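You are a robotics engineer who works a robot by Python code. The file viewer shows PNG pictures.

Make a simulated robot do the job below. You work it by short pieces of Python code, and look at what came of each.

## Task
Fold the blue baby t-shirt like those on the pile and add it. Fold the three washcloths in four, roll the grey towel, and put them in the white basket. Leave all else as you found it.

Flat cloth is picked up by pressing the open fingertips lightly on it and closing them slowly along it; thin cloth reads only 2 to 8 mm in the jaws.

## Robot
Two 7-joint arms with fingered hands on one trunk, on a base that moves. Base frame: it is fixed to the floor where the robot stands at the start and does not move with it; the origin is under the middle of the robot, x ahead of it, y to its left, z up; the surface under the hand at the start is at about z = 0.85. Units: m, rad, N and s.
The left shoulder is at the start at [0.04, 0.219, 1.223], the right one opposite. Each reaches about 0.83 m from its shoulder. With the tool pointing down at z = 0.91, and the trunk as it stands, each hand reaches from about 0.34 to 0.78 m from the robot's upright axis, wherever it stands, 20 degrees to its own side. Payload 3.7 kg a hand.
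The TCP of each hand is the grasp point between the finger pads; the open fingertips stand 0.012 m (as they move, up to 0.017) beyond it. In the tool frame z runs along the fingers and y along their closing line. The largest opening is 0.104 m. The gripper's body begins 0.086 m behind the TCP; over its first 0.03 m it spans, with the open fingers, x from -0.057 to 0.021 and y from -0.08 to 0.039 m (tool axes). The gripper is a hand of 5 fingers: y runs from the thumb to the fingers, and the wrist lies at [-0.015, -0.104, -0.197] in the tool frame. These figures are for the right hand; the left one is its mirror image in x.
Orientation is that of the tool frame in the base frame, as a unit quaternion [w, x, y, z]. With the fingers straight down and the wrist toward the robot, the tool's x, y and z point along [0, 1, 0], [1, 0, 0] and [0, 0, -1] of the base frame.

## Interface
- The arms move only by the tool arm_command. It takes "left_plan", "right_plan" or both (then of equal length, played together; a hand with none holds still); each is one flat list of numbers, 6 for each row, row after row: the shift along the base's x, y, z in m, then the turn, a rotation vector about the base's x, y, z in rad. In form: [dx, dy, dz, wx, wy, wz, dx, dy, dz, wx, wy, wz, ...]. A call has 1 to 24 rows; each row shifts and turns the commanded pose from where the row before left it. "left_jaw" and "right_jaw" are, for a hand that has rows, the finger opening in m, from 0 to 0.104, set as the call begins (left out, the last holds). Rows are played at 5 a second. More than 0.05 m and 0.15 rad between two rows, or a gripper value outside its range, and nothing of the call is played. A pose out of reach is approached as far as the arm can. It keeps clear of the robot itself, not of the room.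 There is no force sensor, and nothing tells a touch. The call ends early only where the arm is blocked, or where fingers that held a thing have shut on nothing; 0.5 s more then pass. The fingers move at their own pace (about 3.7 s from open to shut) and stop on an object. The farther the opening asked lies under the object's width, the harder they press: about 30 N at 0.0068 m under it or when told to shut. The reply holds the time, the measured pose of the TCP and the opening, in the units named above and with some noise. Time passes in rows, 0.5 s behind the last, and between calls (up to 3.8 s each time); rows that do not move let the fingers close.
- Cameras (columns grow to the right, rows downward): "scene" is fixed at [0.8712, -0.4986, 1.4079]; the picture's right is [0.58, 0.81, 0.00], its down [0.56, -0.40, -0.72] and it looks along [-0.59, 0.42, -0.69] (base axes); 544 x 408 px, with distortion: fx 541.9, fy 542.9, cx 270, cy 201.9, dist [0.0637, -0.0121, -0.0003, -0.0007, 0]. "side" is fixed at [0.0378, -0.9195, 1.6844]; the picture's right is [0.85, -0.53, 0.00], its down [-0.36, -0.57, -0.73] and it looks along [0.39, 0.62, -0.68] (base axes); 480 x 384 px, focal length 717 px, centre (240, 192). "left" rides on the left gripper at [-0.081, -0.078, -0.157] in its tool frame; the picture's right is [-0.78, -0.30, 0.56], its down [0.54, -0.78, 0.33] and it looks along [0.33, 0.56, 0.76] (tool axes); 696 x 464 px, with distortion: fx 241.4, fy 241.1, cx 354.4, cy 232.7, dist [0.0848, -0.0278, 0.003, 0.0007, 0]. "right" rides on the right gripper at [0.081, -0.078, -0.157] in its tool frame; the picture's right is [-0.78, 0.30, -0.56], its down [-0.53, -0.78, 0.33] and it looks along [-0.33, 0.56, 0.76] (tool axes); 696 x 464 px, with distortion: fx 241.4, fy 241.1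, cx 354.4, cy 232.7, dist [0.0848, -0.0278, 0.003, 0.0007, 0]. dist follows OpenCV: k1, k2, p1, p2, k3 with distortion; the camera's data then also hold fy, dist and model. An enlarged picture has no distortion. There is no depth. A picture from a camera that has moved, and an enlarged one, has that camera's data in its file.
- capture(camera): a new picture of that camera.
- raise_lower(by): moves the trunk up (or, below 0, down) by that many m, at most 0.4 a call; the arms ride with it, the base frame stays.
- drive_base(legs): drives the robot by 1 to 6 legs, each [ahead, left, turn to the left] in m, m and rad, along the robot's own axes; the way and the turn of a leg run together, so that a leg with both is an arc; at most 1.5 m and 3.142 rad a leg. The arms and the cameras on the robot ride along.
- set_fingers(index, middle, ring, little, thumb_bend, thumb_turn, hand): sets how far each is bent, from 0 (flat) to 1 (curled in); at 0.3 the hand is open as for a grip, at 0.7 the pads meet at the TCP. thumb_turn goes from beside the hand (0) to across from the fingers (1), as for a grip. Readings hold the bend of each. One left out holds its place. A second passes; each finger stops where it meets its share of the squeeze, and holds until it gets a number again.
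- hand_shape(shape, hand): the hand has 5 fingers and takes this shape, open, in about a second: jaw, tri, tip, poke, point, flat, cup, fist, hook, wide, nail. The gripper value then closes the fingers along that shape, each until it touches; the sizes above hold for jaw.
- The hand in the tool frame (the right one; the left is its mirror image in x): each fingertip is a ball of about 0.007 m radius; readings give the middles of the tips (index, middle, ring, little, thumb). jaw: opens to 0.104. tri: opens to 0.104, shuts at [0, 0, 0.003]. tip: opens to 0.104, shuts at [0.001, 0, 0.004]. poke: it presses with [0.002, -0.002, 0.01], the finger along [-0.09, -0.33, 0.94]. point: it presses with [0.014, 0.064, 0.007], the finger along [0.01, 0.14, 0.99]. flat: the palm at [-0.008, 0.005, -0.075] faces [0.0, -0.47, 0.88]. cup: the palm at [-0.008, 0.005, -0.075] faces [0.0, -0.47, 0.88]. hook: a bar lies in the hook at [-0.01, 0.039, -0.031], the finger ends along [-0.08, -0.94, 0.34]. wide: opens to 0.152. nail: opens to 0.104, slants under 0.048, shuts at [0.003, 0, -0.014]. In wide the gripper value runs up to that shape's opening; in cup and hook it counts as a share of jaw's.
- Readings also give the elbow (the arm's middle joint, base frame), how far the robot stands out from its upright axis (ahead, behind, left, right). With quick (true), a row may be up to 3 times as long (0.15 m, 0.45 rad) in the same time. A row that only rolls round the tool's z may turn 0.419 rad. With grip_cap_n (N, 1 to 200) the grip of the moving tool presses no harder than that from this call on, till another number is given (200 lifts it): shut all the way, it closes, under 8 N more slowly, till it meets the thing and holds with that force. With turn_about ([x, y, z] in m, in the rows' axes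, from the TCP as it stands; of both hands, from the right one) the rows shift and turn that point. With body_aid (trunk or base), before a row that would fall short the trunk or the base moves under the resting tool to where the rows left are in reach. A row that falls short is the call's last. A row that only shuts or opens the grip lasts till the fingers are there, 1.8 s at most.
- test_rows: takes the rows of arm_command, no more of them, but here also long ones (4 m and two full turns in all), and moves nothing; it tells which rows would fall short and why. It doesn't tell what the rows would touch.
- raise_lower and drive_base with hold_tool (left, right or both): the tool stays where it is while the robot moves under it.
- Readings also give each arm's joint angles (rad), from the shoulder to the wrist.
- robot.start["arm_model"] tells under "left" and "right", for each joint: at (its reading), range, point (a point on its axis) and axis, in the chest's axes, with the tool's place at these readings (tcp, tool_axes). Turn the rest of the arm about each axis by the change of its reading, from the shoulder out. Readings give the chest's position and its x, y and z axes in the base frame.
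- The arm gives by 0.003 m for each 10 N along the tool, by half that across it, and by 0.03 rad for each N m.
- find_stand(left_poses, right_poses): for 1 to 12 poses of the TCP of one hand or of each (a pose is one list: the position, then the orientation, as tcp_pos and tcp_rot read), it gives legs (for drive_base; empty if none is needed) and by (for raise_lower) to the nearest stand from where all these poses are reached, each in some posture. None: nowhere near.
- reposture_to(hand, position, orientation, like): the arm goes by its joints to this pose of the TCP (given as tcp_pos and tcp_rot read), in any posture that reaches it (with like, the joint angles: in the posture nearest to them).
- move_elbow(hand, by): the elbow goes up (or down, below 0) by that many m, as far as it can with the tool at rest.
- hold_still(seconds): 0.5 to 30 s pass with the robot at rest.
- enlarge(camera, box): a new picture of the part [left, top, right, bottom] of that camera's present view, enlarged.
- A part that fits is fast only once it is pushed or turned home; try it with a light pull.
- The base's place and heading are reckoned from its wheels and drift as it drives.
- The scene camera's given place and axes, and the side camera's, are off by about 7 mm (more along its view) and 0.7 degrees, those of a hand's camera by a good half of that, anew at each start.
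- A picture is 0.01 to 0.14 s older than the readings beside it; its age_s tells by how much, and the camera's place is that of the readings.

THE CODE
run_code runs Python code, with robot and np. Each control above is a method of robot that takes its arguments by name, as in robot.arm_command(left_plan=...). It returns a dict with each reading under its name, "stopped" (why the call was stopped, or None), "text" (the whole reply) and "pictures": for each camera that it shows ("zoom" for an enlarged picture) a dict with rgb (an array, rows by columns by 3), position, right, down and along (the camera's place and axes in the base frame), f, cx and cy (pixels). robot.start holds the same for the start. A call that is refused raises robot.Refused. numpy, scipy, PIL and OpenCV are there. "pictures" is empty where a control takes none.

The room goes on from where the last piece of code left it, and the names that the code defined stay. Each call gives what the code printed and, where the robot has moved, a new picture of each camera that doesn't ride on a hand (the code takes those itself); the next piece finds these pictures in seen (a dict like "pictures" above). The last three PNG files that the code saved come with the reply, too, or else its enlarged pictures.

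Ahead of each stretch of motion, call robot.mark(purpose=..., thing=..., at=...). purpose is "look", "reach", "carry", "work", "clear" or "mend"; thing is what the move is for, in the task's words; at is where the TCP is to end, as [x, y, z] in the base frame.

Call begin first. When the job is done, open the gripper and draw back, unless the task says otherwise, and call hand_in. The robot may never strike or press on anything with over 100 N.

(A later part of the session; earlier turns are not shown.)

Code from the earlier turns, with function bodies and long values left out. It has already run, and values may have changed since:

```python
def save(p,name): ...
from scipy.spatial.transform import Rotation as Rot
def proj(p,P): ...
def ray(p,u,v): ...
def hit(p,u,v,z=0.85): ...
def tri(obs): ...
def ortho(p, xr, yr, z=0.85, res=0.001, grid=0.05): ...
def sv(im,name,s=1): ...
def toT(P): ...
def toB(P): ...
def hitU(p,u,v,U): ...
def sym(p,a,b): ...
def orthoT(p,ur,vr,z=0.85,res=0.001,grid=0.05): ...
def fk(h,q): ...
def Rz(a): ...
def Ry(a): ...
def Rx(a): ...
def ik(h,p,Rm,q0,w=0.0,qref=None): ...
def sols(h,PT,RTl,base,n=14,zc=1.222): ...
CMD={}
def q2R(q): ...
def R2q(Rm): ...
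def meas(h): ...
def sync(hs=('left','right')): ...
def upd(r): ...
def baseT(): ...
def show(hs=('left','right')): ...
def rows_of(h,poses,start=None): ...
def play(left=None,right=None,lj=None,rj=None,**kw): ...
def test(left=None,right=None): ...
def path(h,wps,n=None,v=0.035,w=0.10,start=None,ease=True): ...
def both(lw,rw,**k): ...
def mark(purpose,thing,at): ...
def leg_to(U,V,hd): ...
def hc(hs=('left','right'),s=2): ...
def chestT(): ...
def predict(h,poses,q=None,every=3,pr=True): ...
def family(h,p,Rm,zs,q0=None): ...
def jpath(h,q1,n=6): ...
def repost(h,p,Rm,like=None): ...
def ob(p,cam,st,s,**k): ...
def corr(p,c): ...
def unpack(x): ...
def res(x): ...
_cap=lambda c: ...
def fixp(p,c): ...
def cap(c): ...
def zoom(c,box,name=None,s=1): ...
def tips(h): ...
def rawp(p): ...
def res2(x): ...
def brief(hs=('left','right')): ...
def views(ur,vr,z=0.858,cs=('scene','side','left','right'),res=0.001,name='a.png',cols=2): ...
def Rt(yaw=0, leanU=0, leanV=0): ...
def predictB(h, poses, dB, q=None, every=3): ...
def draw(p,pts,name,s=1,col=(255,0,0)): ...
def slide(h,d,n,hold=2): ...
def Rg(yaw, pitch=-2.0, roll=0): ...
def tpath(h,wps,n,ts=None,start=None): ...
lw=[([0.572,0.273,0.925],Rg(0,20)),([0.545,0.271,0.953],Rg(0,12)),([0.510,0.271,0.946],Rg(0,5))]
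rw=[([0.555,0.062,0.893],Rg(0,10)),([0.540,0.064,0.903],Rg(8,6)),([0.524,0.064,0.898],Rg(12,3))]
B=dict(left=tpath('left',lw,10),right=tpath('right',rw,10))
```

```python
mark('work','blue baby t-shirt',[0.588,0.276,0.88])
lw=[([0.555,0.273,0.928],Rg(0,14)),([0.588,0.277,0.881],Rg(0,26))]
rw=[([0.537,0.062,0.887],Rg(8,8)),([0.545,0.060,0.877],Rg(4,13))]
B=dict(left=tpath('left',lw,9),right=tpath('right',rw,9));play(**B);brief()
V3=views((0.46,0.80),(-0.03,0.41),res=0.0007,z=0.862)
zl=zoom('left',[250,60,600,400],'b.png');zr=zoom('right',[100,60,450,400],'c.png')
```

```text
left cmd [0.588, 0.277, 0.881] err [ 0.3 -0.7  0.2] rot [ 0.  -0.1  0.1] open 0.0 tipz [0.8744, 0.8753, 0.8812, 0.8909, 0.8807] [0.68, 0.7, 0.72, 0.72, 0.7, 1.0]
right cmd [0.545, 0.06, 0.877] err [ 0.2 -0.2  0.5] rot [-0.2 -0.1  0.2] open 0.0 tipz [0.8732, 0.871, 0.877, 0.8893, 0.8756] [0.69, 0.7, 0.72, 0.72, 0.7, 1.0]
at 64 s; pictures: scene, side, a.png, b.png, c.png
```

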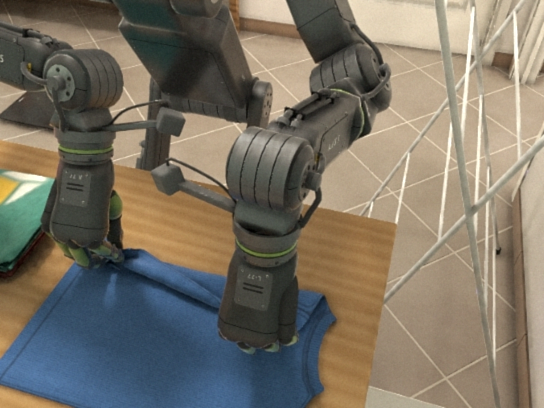

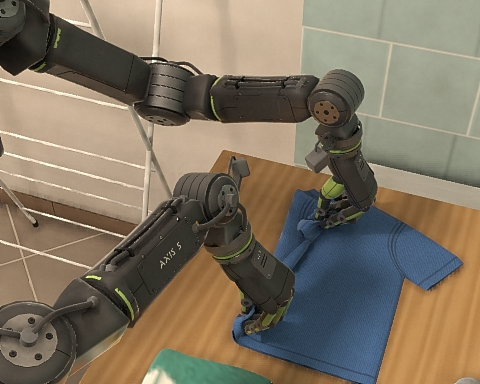

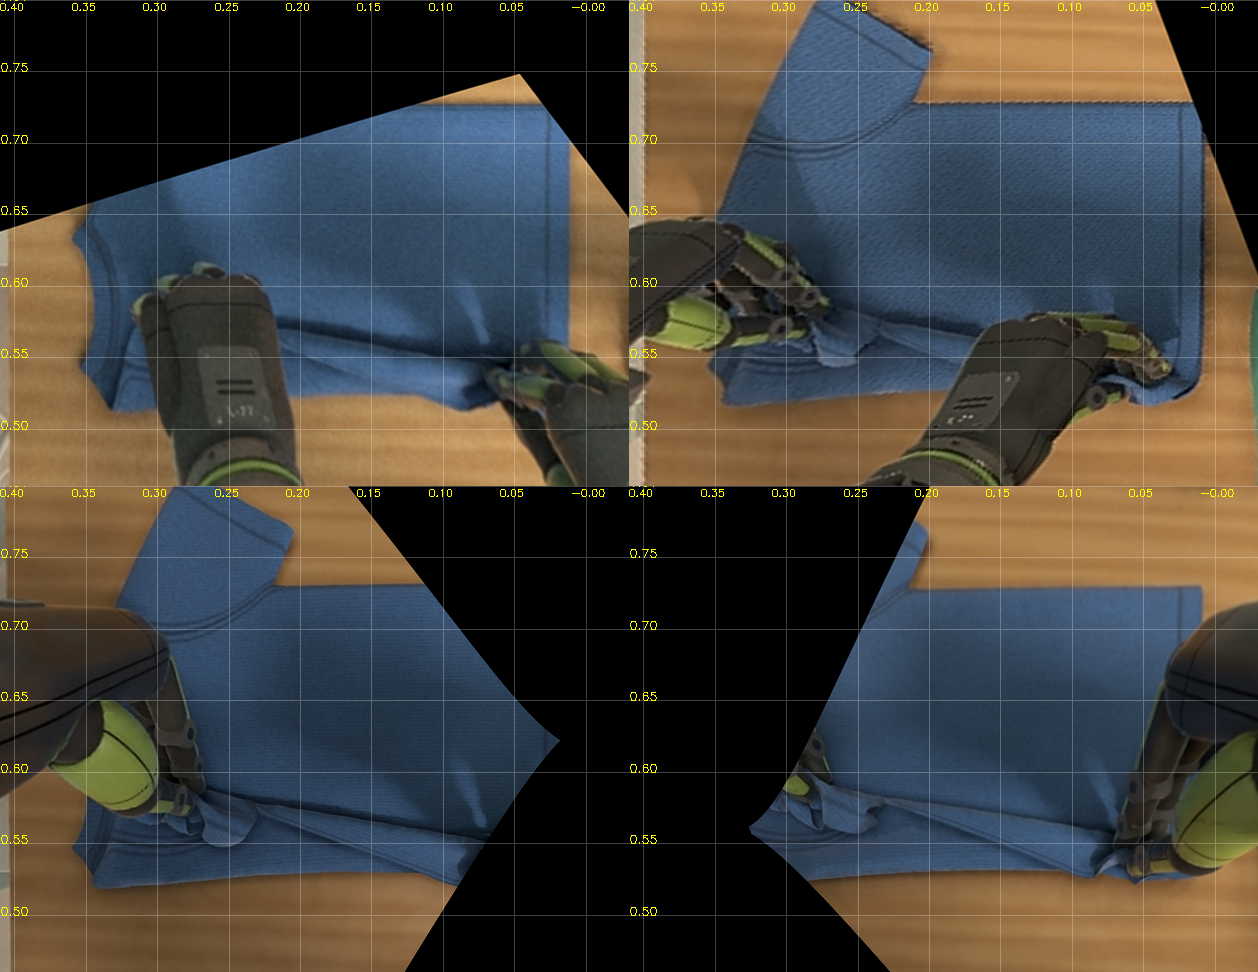

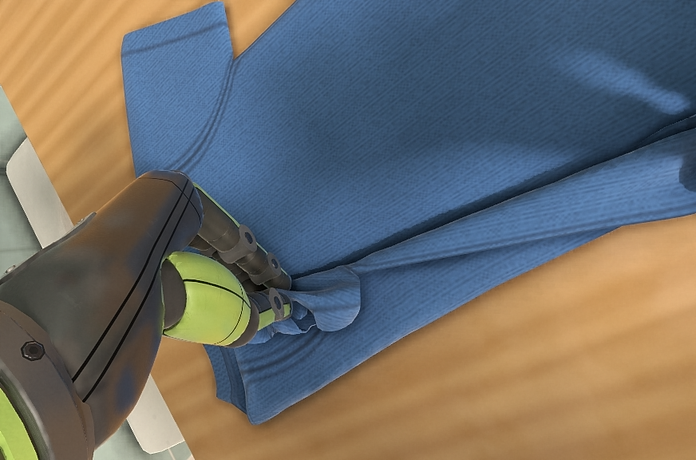

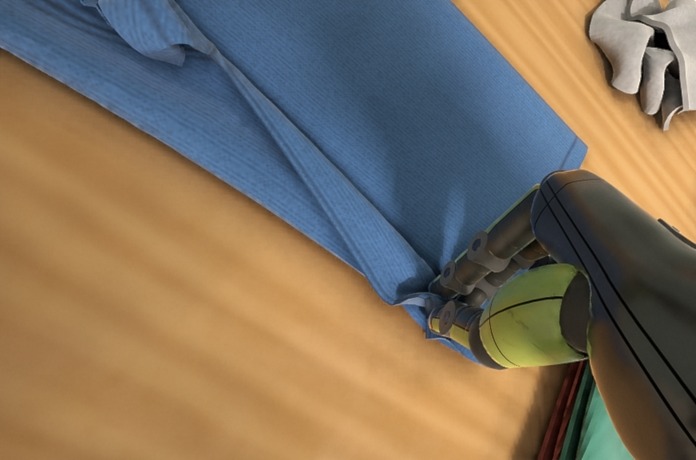

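```python
def by_tip(tip,Rm,op,which='thumb',h='right'):
    sx=1 if h=='right' else -1
    off={'thumb':[0,-(0.0075+op/2),0.003],'fing':[-0.002*sx,0.0072+op/2,0.0042]}[which]
    return (np.array(tip,float)-Rm@np.array(off),Rm)
def islerp(R0,R1,t): return Rot.from_rotvec(Rot.from_matrix(R1@R0.T).as_rotvec()*t).as_matrix()@R0
print(tips('left')[4],tips('right')[4])
B={}
for h,t1,t2,R1_ in [('left',[0.581,0.275,0.876],[0.645,0.262,0.875],Rg(0,-12)),('right',[0.538,0.056,0.875],[0.592,0.036,0.873],Rg(0,-12))]:
    t0=tips(h)[4];R0=CMD[h][1];o=[]
    for i in range(1,8):
        s=i/7;o.append(by_tip(t0+(np.array(t1)-t0)*s,islerp(R0,R1_,s),0.036*s))
    for i in range(1,9):
        s=i/8;o.append(by_tip(np.array(t1)+(np.array(t2)-t1)*s,R1_,0.036))
    B[h]=o
print(test(**B))
play(**B,lj=0.036,rj=0.036);brief()
V3=views((0.46,0.80),(-0.03,0.41),res=0.0007,z=0.862)
zl=zoom('left',[250,60,650,460],'b.png');zr=zoom('right',[50,60,450,460],'c.png')
```

```text
[0.579 0.275 0.881] [0.535 0.058 0.876]
every row is in reach
left cmd [0.6693, 0.262, 0.8832] err [ 0.1 -0.2 -0. ] rot [-0.2 -0.1  0. ] open 0.0375 tipz [0.8841, 0.884, 0.8882, 0.9009, 0.8747] [0.56, 0.56, 0.56, 0.56, 0.55, 1.0]
right cmd [0.6163, 0.036, 0.8812] err [ 1.  -0.2  0.4] rot [ 0.2  0.3 -0.2] open 0.0363 tipz [0.8818, 0.8836, 0.8864, 0.8985, 0.8729] [0.56, 0.56, 0.56, 0.56, 0.56, 1.0]
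at 68 s; pictures: scene, side, a.png, b.png, c.png
```

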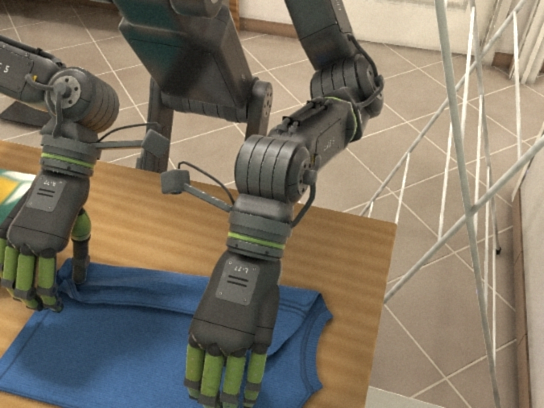

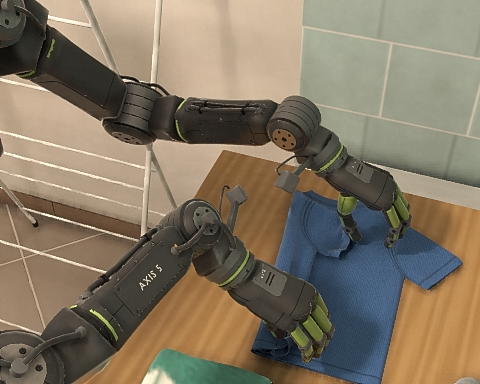

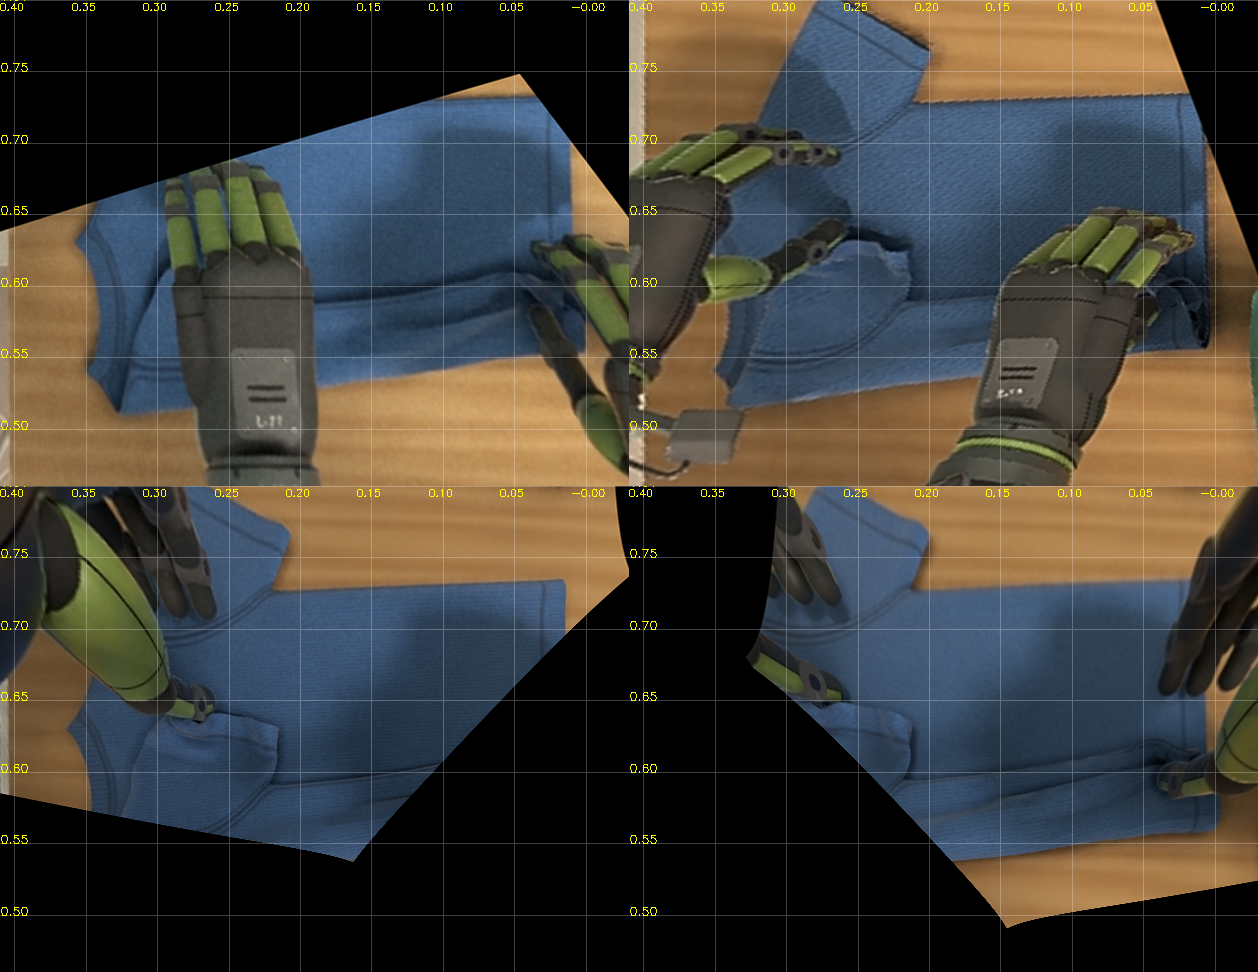

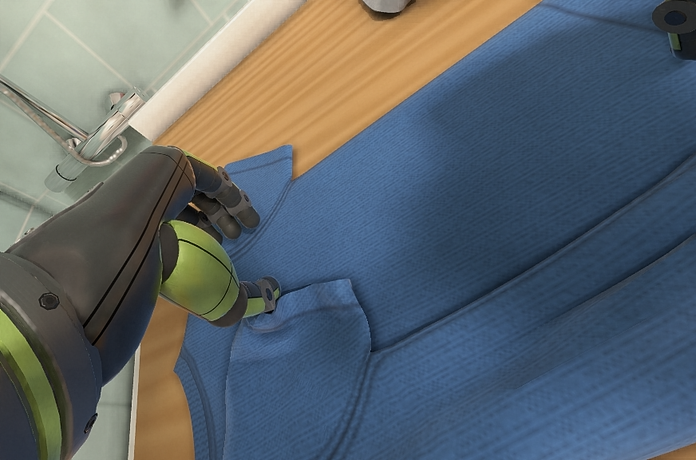

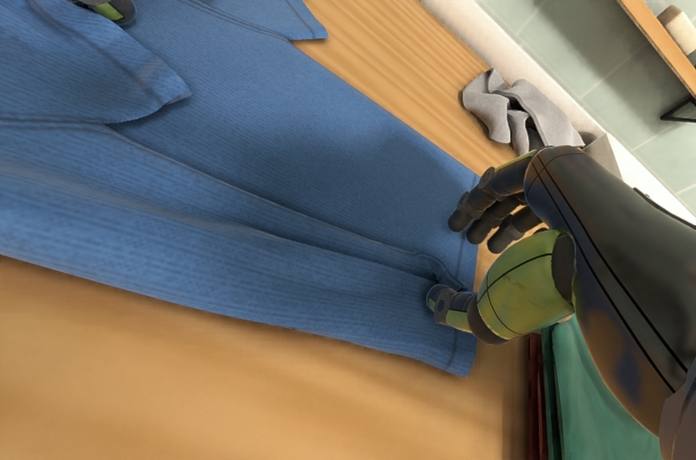

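```python
mark('mend','blue baby t-shirt',[0.565,0.04,0.88])
R1_=Rg(0,-12)
o=[by_tip([0.592-0.052*s,0.036+0.004*s,0.872-0.003*s],R1_,0.036) for s in np.linspace(0,1,9)[1:]]
play(right=o,left=path('left',[(CMD['left'][0]+[0.03,0.01,0.03],Rg(0,-5))],n=8));brief()
V3=views((0.46,0.80),(-0.03,0.41),res=0.0007,z=0.862,cs=('scene','side'))
zr=zoom('right',[50,60,450,460],'c.png')
```

```text
left cmd [0.6993, 0.272, 0.9132] err [ 0.6 -0.7 -0. ] rot [-0.1 -0.2 -0.1] open 0.0375 tipz [0.9109, 0.9109, 0.9152, 0.928, 0.9078] [0.56, 0.56, 0.56, 0.56, 0.55, 1.0]
right cmd [0.5643, 0.04, 0.8772] err [-0.3 -0.1  0.3] rot [-0.   0.1 -0.1] open 0.0363 tipz [0.8777, 0.8797, 0.8825, 0.8946, 0.8687] [0.56, 0.56, 0.56, 0.56, 0.56, 1.0]
at 70 s; pictures: scene, side, a.png, c.png
```

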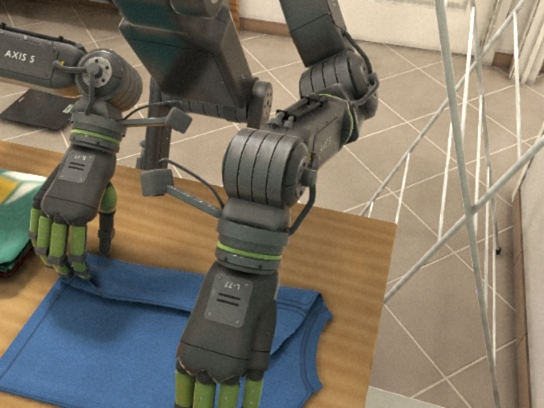

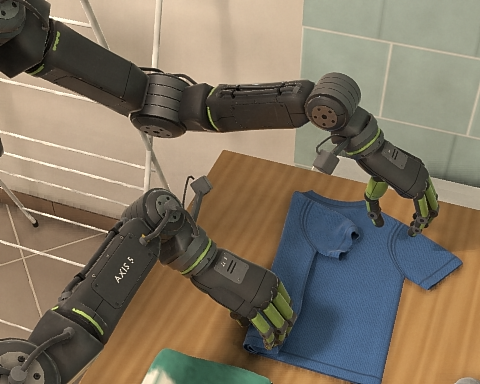

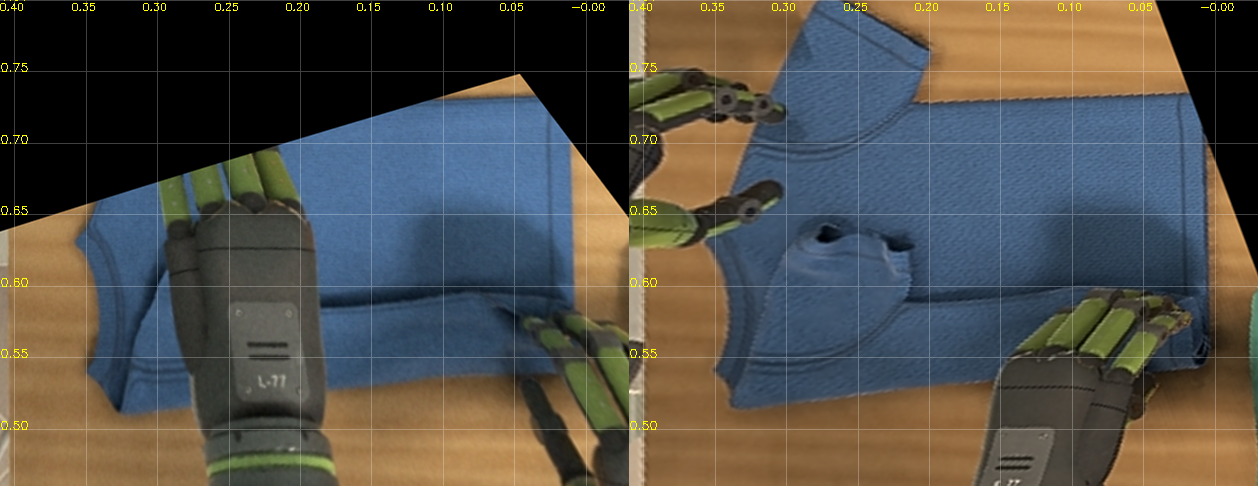

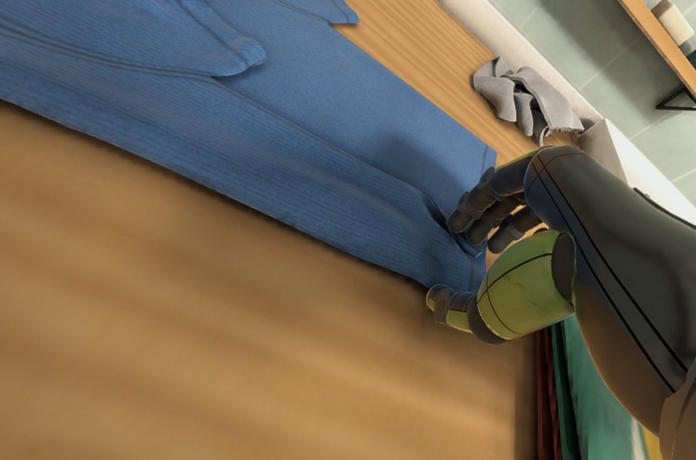

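```python
mark('reach','blue baby t-shirt',[0.704,0.04,0.89])
play(**both([([0.676,0.262,0.915],Rg(0,-2))],[([0.56,0.04,0.905],Rg(0,-9)),([0.622,0.04,0.915],Rg(0,-2))],n=7),lj=0.04,rj=0.038)
r=upd(robot.drive_base(legs=[leg_to(0.16,-0.085,0)]));sync();show()
V3=views((0.48,0.84),(-0.03,0.41),res=0.0007,z=0.858)
```

```text
left p [0.7596, 0.2608, 0.9146] err [0. 0. 0.] rot [-0.4 -2.  -0.2] open 0.0405 elbow [0.371 0.301 1.008] q [0.586, 0.562, -0.195, 1.496, 0.552, -1.306, 0.127] bend [0.55, 0.55, 0.54, 0.55, 0.55, 1.0]
right p [0.7044, 0.039, 0.9149] err [0. 0. 0.] rot [-0.1 -2.  -0.2] open 0.0378 elbow [ 0.503 -0.258  1.123] q [1.246, -0.08, -1.513, 1.262, 0.564, -1.408, 1.405] bend [0.55, 0.56, 0.56, 0.56, 0.56, 1.0]
t 73.7 base [ 0.16  -0.086 -0.327] chest z 1.222
at 74 s; pictures: scene, side, a.png
```

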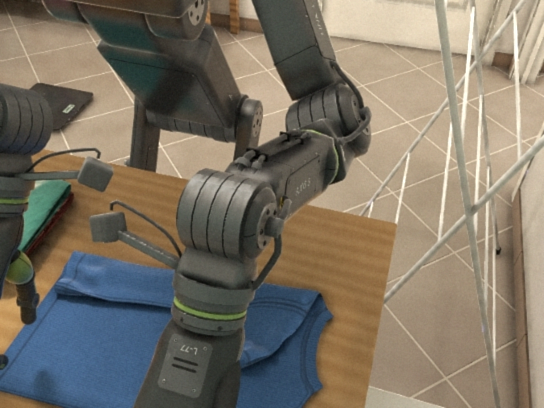

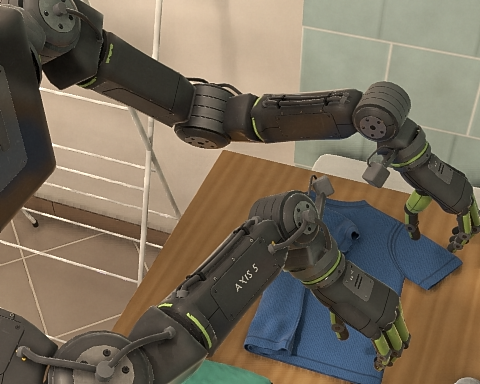

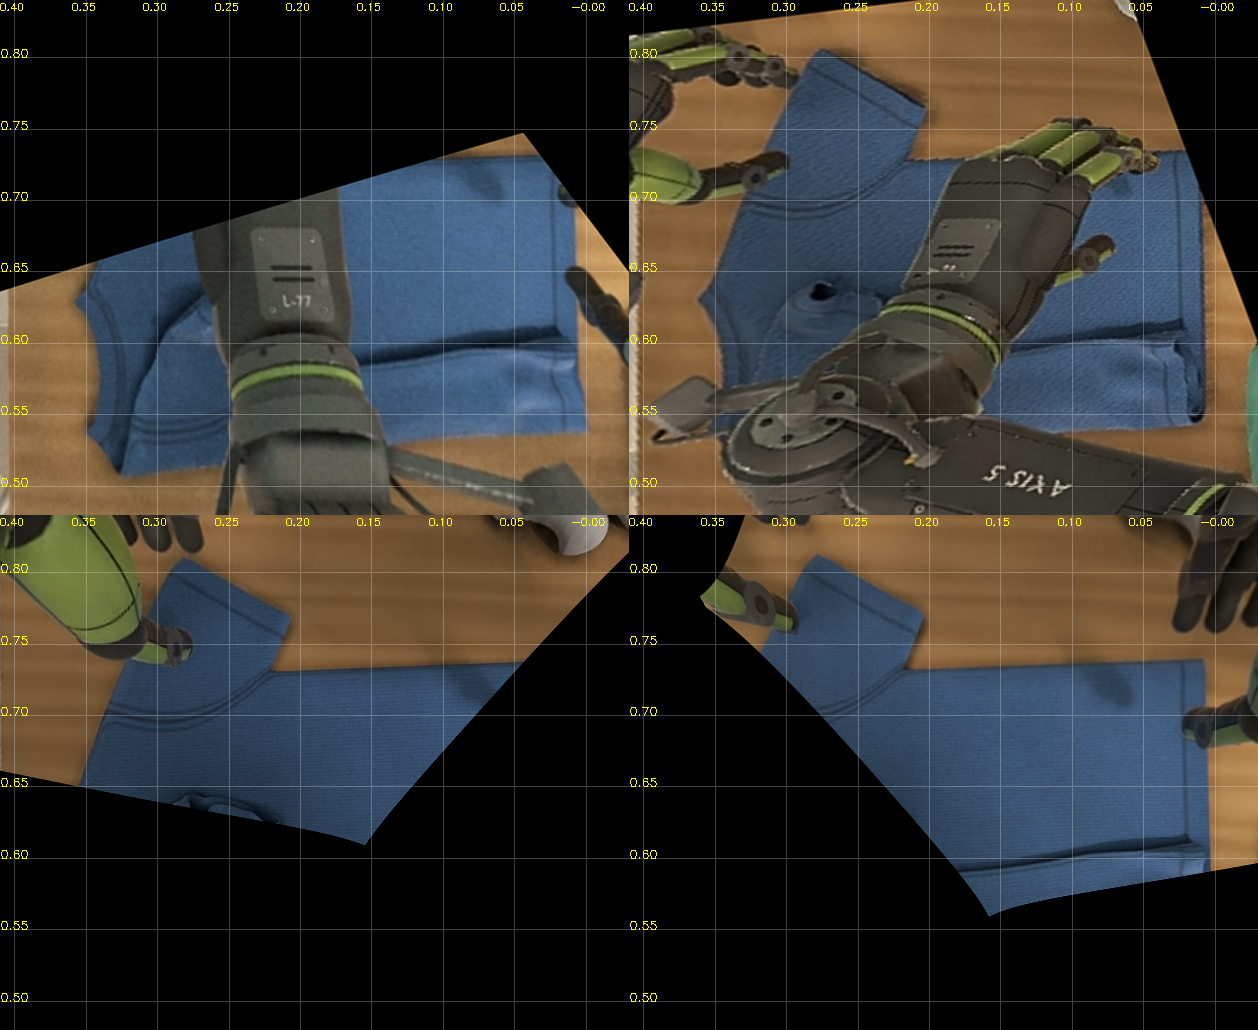

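```python
def errz(h): return meas(h)[0][2]-CMD[h][0][2]
def settle(hs,want=0.002,maxd=0.006):
    # bring the press to about `want` of arm give
    tot={h:0 for h in hs}
    for it in range(3):
        P={}
        for h in hs:
            e=errz(h)
            if e<0.0009 and tot[h]<maxd: P[h]=slide(h,[0,0,-0.002],1,0);tot[h]+=0.002
            elif e>0.0045: P[h]=slide(h,[0,0,e-want],1,0)
        if not P:break
        play(**P)
mark('reach','blue baby t-shirt',[0.705,0.034,0.866])
play(**both([([0.762,0.262,0.866],Rg(0,-1.5))],[([0.705,0.034,0.866],Rg(0,-1.5))],n=7));brief()
settle(['left','right']);brief()
zl=zoom('left',[280,160,500,360],'a.png');zr=zoom('right',[210,160,430,360],'b.png')
```

```text
left cmd [0.762, 0.262, 0.866] err [-1.2  0.2  2.4] rot [ 0.1 -0.3 -0. ] open 0.0405 tipz [0.8653, 0.8657, 0.8688, 0.8815, 0.8644] [0.55, 0.55, 0.54, 0.55, 0.54, 1.0]
right cmd [0.705, 0.034, 0.866] err [-0.7  0.5  3.1] rot [-0.2 -0.  -0.2] open 0.0381 tipz [0.866, 0.8661, 0.8697, 0.8812, 0.8659] [0.55, 0.56, 0.56, 0.56, 0.55, 1.0]
left cmd [0.762, 0.262, 0.866] err [-1.2  0.2  2.4] rot [ 0.1 -0.3 -0. ] open 0.0405 tipz [0.8653, 0.8657, 0.8688, 0.8815, 0.8644] [0.55, 0.55, 0.54, 0.55, 0.54, 1.0]
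right cmd [0.705, 0.034, 0.866] err [-0.7  0.5  3.1] rot [-0.2 -0.  -0.2] open 0.0381 tipz [0.866, 0.8661, 0.8697, 0.8812, 0.8659] [0.55, 0.56, 0.56, 0.56, 0.55, 1.0]
at 76 s; pictures: scene, side, a.png, b.png
```

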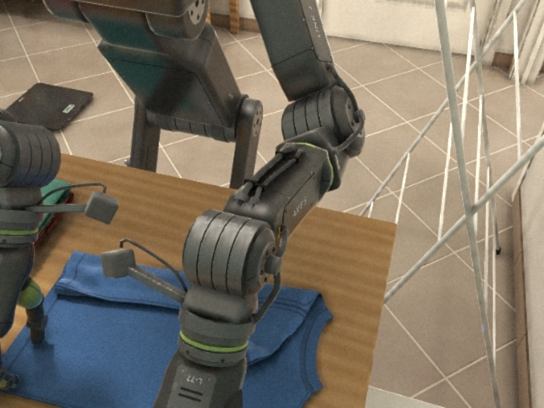

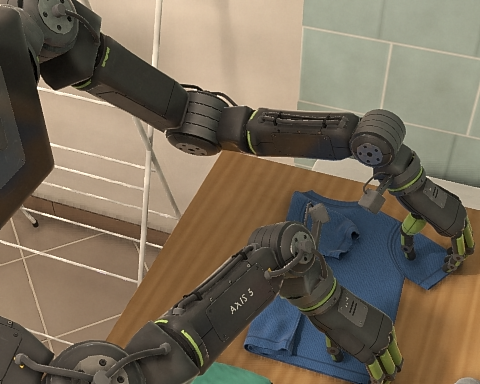

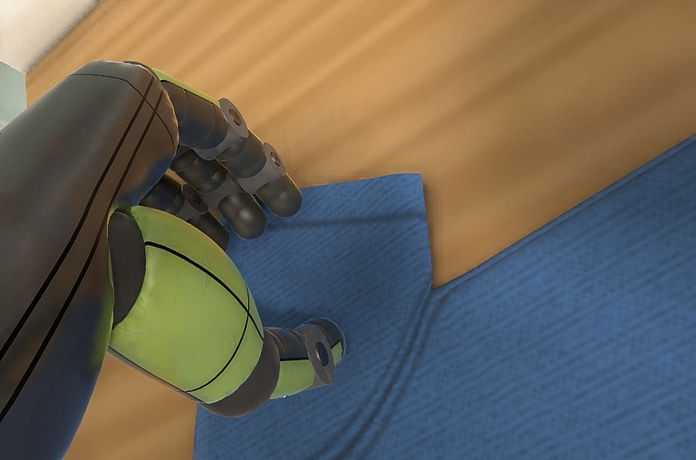

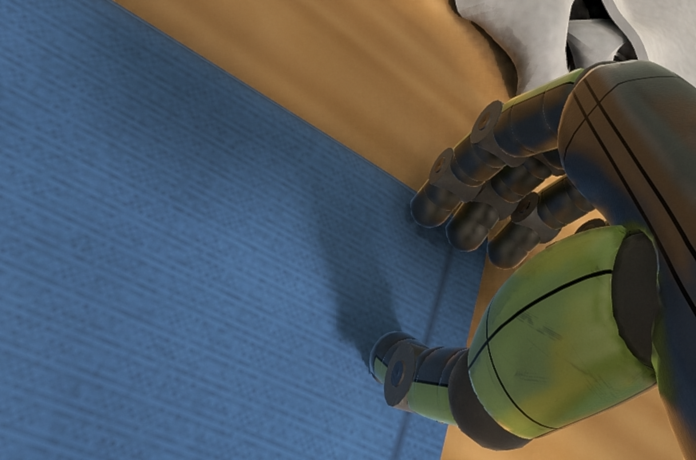

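```python
mark('work','blue baby t-shirt',[0.588,0.262,0.885])
play(left=slide('left',[-0.020,0,0],6,3),right=slide('right',[-0.019,0,0],6,3),lj=0,rj=0);brief()
play(**both([([0.736,0.262,0.892],Rg(0,-3))],[([0.684,0.035,0.882],Rg(0,-3))],n=4));brief()
zl=zoom('left',[280,130,580,400],'a.png');zr=zoom('right',[130,130,430,400],'b.png');zoom('side',[330,200,480,384],'c.png',1.5)
```

```text
left cmd [0.742, 0.262, 0.866] err [ 0.1 -1.   3.1] rot [ 0.1 -0.5 -0.2] open 0.0 tipz [0.8655, 0.8625, 0.8684, 0.8813, 0.8654] [0.7, 0.71, 0.72, 0.72, 0.7, 1.0]
right cmd [0.686, 0.034, 0.866] err [-0.4  0.7  3.3] rot [ 0.3 -0.1 -0. ] open 0.0 tipz [0.8647, 0.865, 0.8694, 0.8814, 0.8657] [0.68, 0.71, 0.72, 0.72, 0.7, 1.0]
left cmd [0.736, 0.262, 0.892] err [-0.6 -0.1  0.2] rot [ 0.1  0.2 -0.2] open 0.0 tipz [0.888, 0.8873, 0.8917, 0.9045, 0.8901] [0.71, 0.7, 0.72, 0.72, 0.71, 1.0]
right cmd [0.684, 0.035, 0.882] err [-0.5  0.3  0.1] rot [ 0.1  0.1 -0. ] open 0.0 tipz [0.8776, 0.8779, 0.8824, 0.8944, 0.8783] [0.68, 0.72, 0.72, 0.72, 0.7, 1.0]
at 79 s; pictures: scene, side, a.png, b.png, c.png
```

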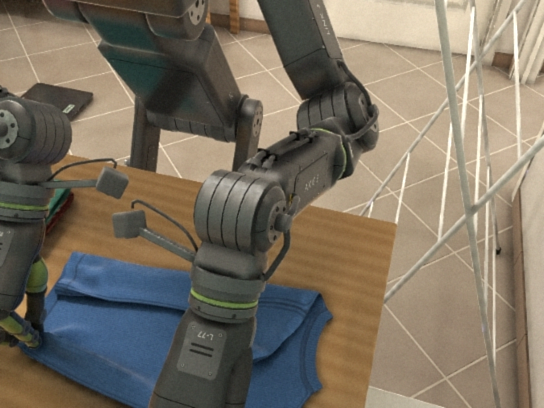

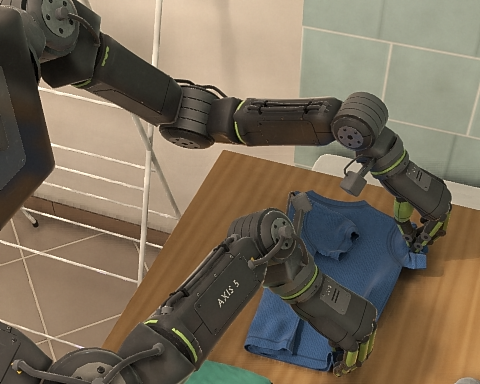

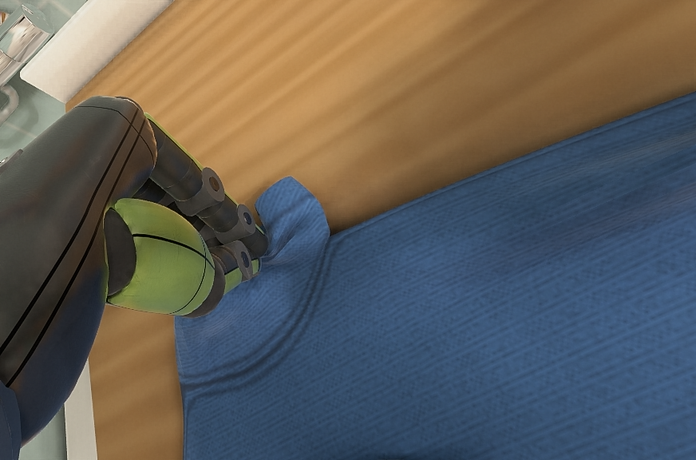

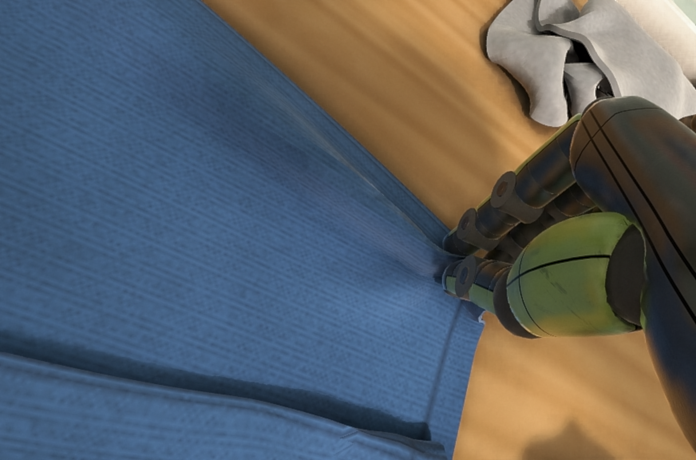

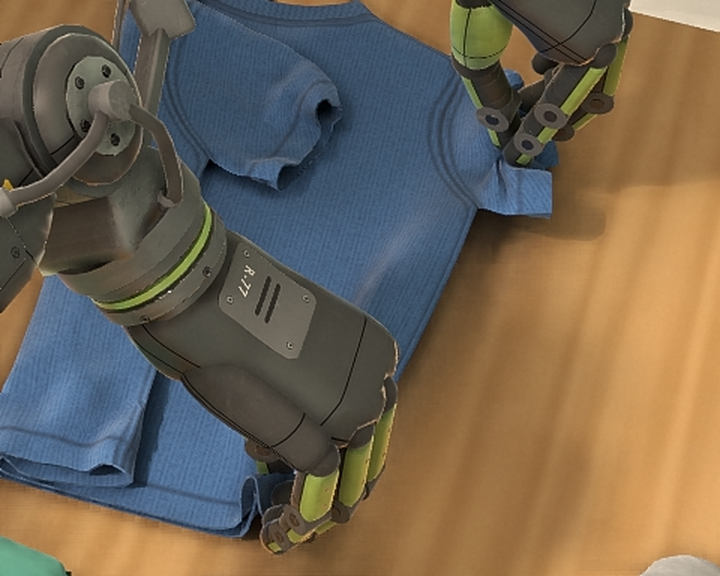

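```python
lw=[([0.712,0.262,0.930],Rg(0,-6)),([0.663,0.262,0.954],Rg(0,-12)),([0.612,0.263,0.932],Rg(0,-20)),([0.584,0.263,0.890],Rg(0,-26))]
rw=[([0.682,0.036,0.890],Rg(0,-6)),([0.677,0.037,0.894],Rg(0,-12)),([0.668,0.036,0.888],Rg(0,-20)),([0.661,0.035,0.879],Rg(0,-26))]
B=dict(left=tpath('left',lw,16),right=tpath('right',rw,16));predict('left',B['left'],every=5);predict('right',B['right'],every=5)
play(**B);brief()
V3=views((0.48,0.78),(-0.03,0.41),res=0.0007,z=0.862,cs=('scene','side','left','right'))
zl=zoom('left',[250,60,650,460],'b.png');zr=zoom('right',[50,60,450,460],'c.png')
```

```text
0 [0.734 0.262 0.899] elb [0.344 0.312 0.992] q [ 0.47  0.59 -0.17  1.61  0.54 -1.27  0.16] e 0.0000
5 [0.695 0.262 0.942] elb [0.309 0.331 0.989] q [ 0.34  0.66 -0.06  1.87  0.56 -1.33  0.23] e 0.0000
10 [0.616 0.263 0.935] elb [0.19  0.327 0.965] q [-0.14  0.62  0.21  2.2   0.51 -1.09  0.24] e 0.0000
15 [0.584 0.263 0.89 ] elb [0.118 0.296 0.959] q [-0.4   0.5   0.27  2.2   0.45 -0.75  0.14] e 0.0000
0 [0.684 0.035 0.884] elb [ 0.498 -0.264  1.103] q [ 1.18 -0.05 -1.57  1.33  0.48 -1.4   1.48] e 0.0000
5 [0.68  0.036 0.892] elb [ 0.499 -0.266  1.103] q [ 1.18 -0.04 -1.6   1.4   0.4  -1.44  1.55] e 0.0000
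10 [0.669 0.036 0.889] elb [ 0.494 -0.268  1.091] q [ 1.15 -0.04 -1.71  1.5   0.17 -1.51  1.7 ] e 0.0000
15 [0.661 0.035 0.879] elb [ 0.488 -0.265  1.079] q [ 1.11 -0.04 -1.79  1.52  0.02 -1.55  1.79] e 0.0000
left cmd [0.584, 0.263, 0.89] err [-0.8  0.   0.9] rot [ 0.   0.  -0.1] open 0.0 tipz [0.8875, 0.8878, 0.8901, 0.9024, 0.8875] [0.71, 0.7, 0.72, 0.72, 0.71, 1.0]
right cmd [0.661, 0.035, 0.879] err [-0.6  0.2 -0. ] rot [-0.2  0.2  0.2] open 0.0 tipz [0.8768, 0.875, 0.8794, 0.8907, 0.8724] [0.68, 0.72, 0.72, 0.72, 0.7, 1.0]
at 83 s; pictures: scene, side, a.png, b.png, c.png
```

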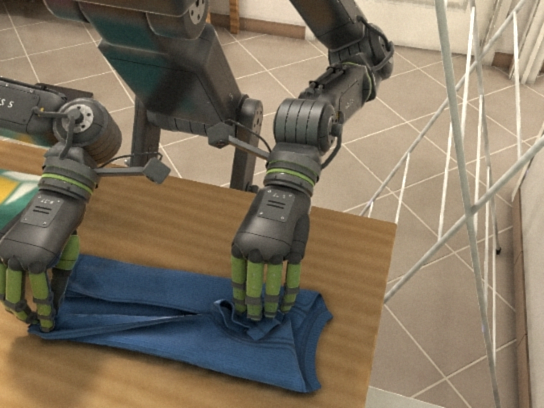

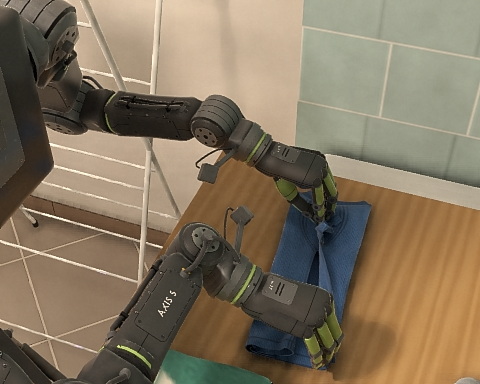

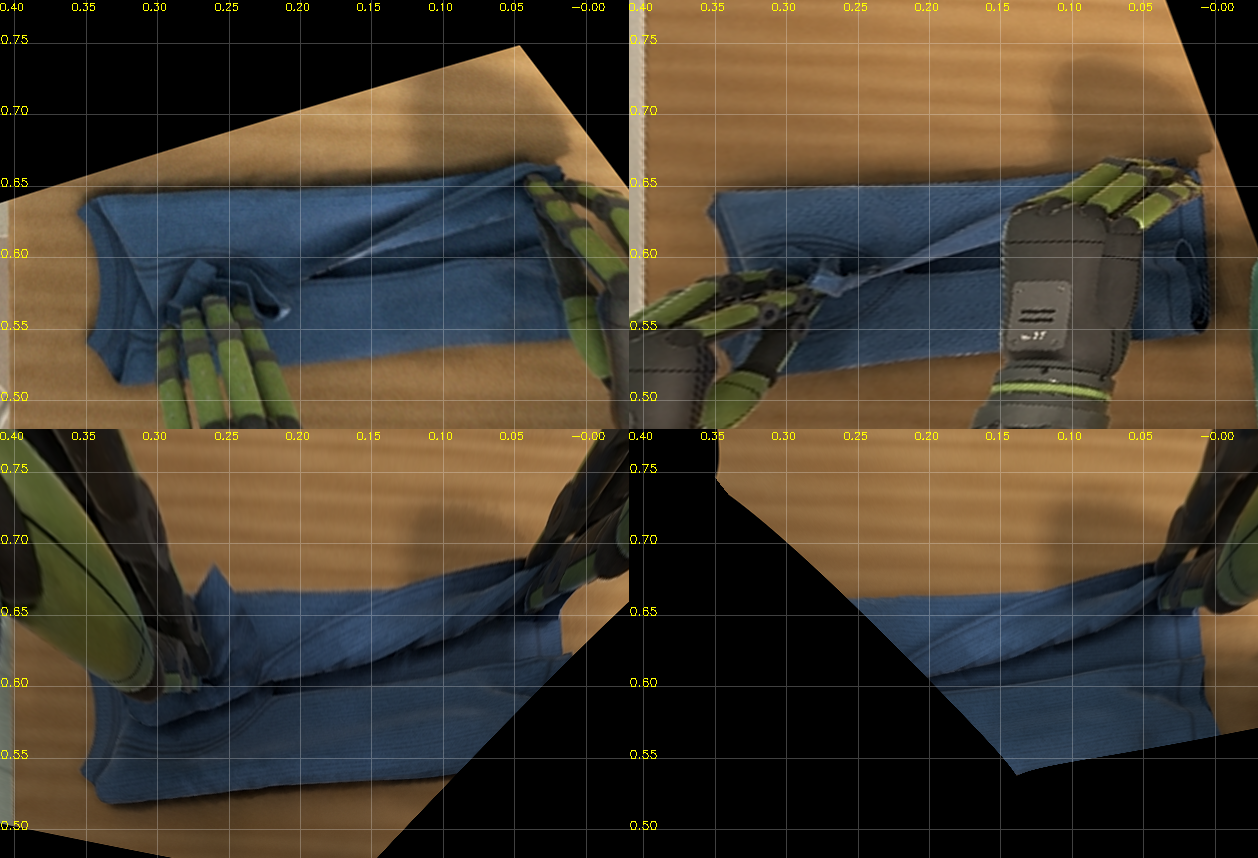

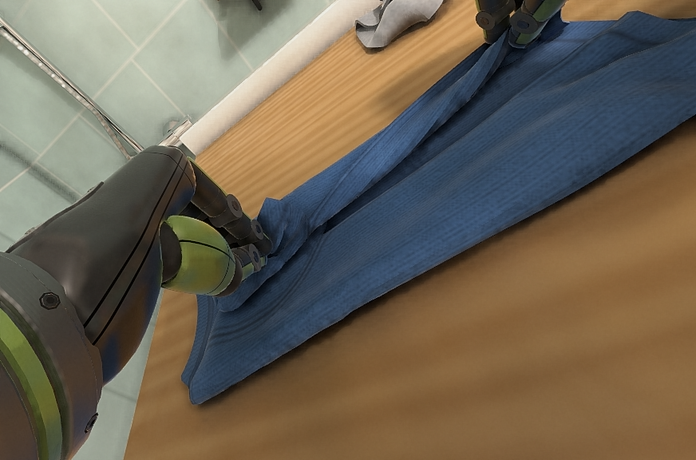

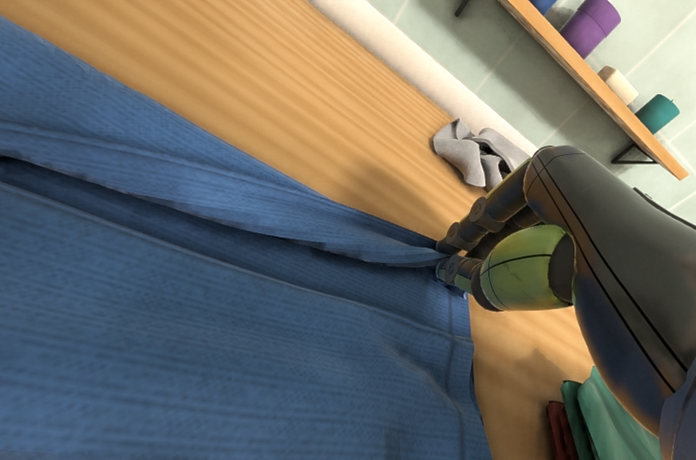

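```python
def fing(h): T=tips(h);return (T[0]+T[1])/2
print(fing('left'),fing('right'))
B={}
for h,t1,t2,R1_ in [('left',[0.588,0.265,0.890],[0.565,0.265,0.889],Rg(0,6)),('right',[0.664,0.036,0.881],[0.622,0.034,0.881],Rg(0,10))]:
    t0=fing(h);R0=CMD[h][1];o=[]
    for i in range(1,9):
        s=i/8;o.append(by_tip(t0+(np.array(t1)-t0)*min(1,1.5*s),islerp(R0,R1_,min(1,1.3*s)),0.032*min(1,s*1.3),'fing',h))
    for i in range(1,7):
        s=i/6;o.append(by_tip(np.array(t1)+(np.array(t2)-t1)*s,R1_,0.032,'fing',h))
    o+=path(h,[(o[-1][0]+[-0.01,0,0.035],R1_)],start=o[-1],n=4)
    B[h]=o
print(test(**B))
play(**B,lj=0.032,rj=0.032);brief()
V3=views((0.48,0.72),(-0.03,0.41),res=0.0006,z=0.865,cs=('scene','side','left','right'))
zoom('scene',[0,220,360,408],'b.png',2)
```

```text
[0.587 0.266 0.888] [0.664 0.033 0.876]
every row is in reach
left cmd [0.5324, 0.263, 0.9306] err [-0.8 -0.6  0.6] rot [-0.  -0.1 -0.1] open 0.0327 tipz [0.9251, 0.9248, 0.9281, 0.94, 0.9308] [0.58, 0.57, 0.58, 0.58, 0.58, 1.0]
right cmd [0.5899, 0.036, 0.9242] err [-0.6 -0.1  0. ] rot [0.  0.1 0.1] open 0.033 tipz [0.916, 0.9171, 0.9194, 0.9319, 0.9245] [0.58, 0.57, 0.58, 0.58, 0.57, 1.0]
at 87 s; pictures: scene, side, a.png, b.png
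```

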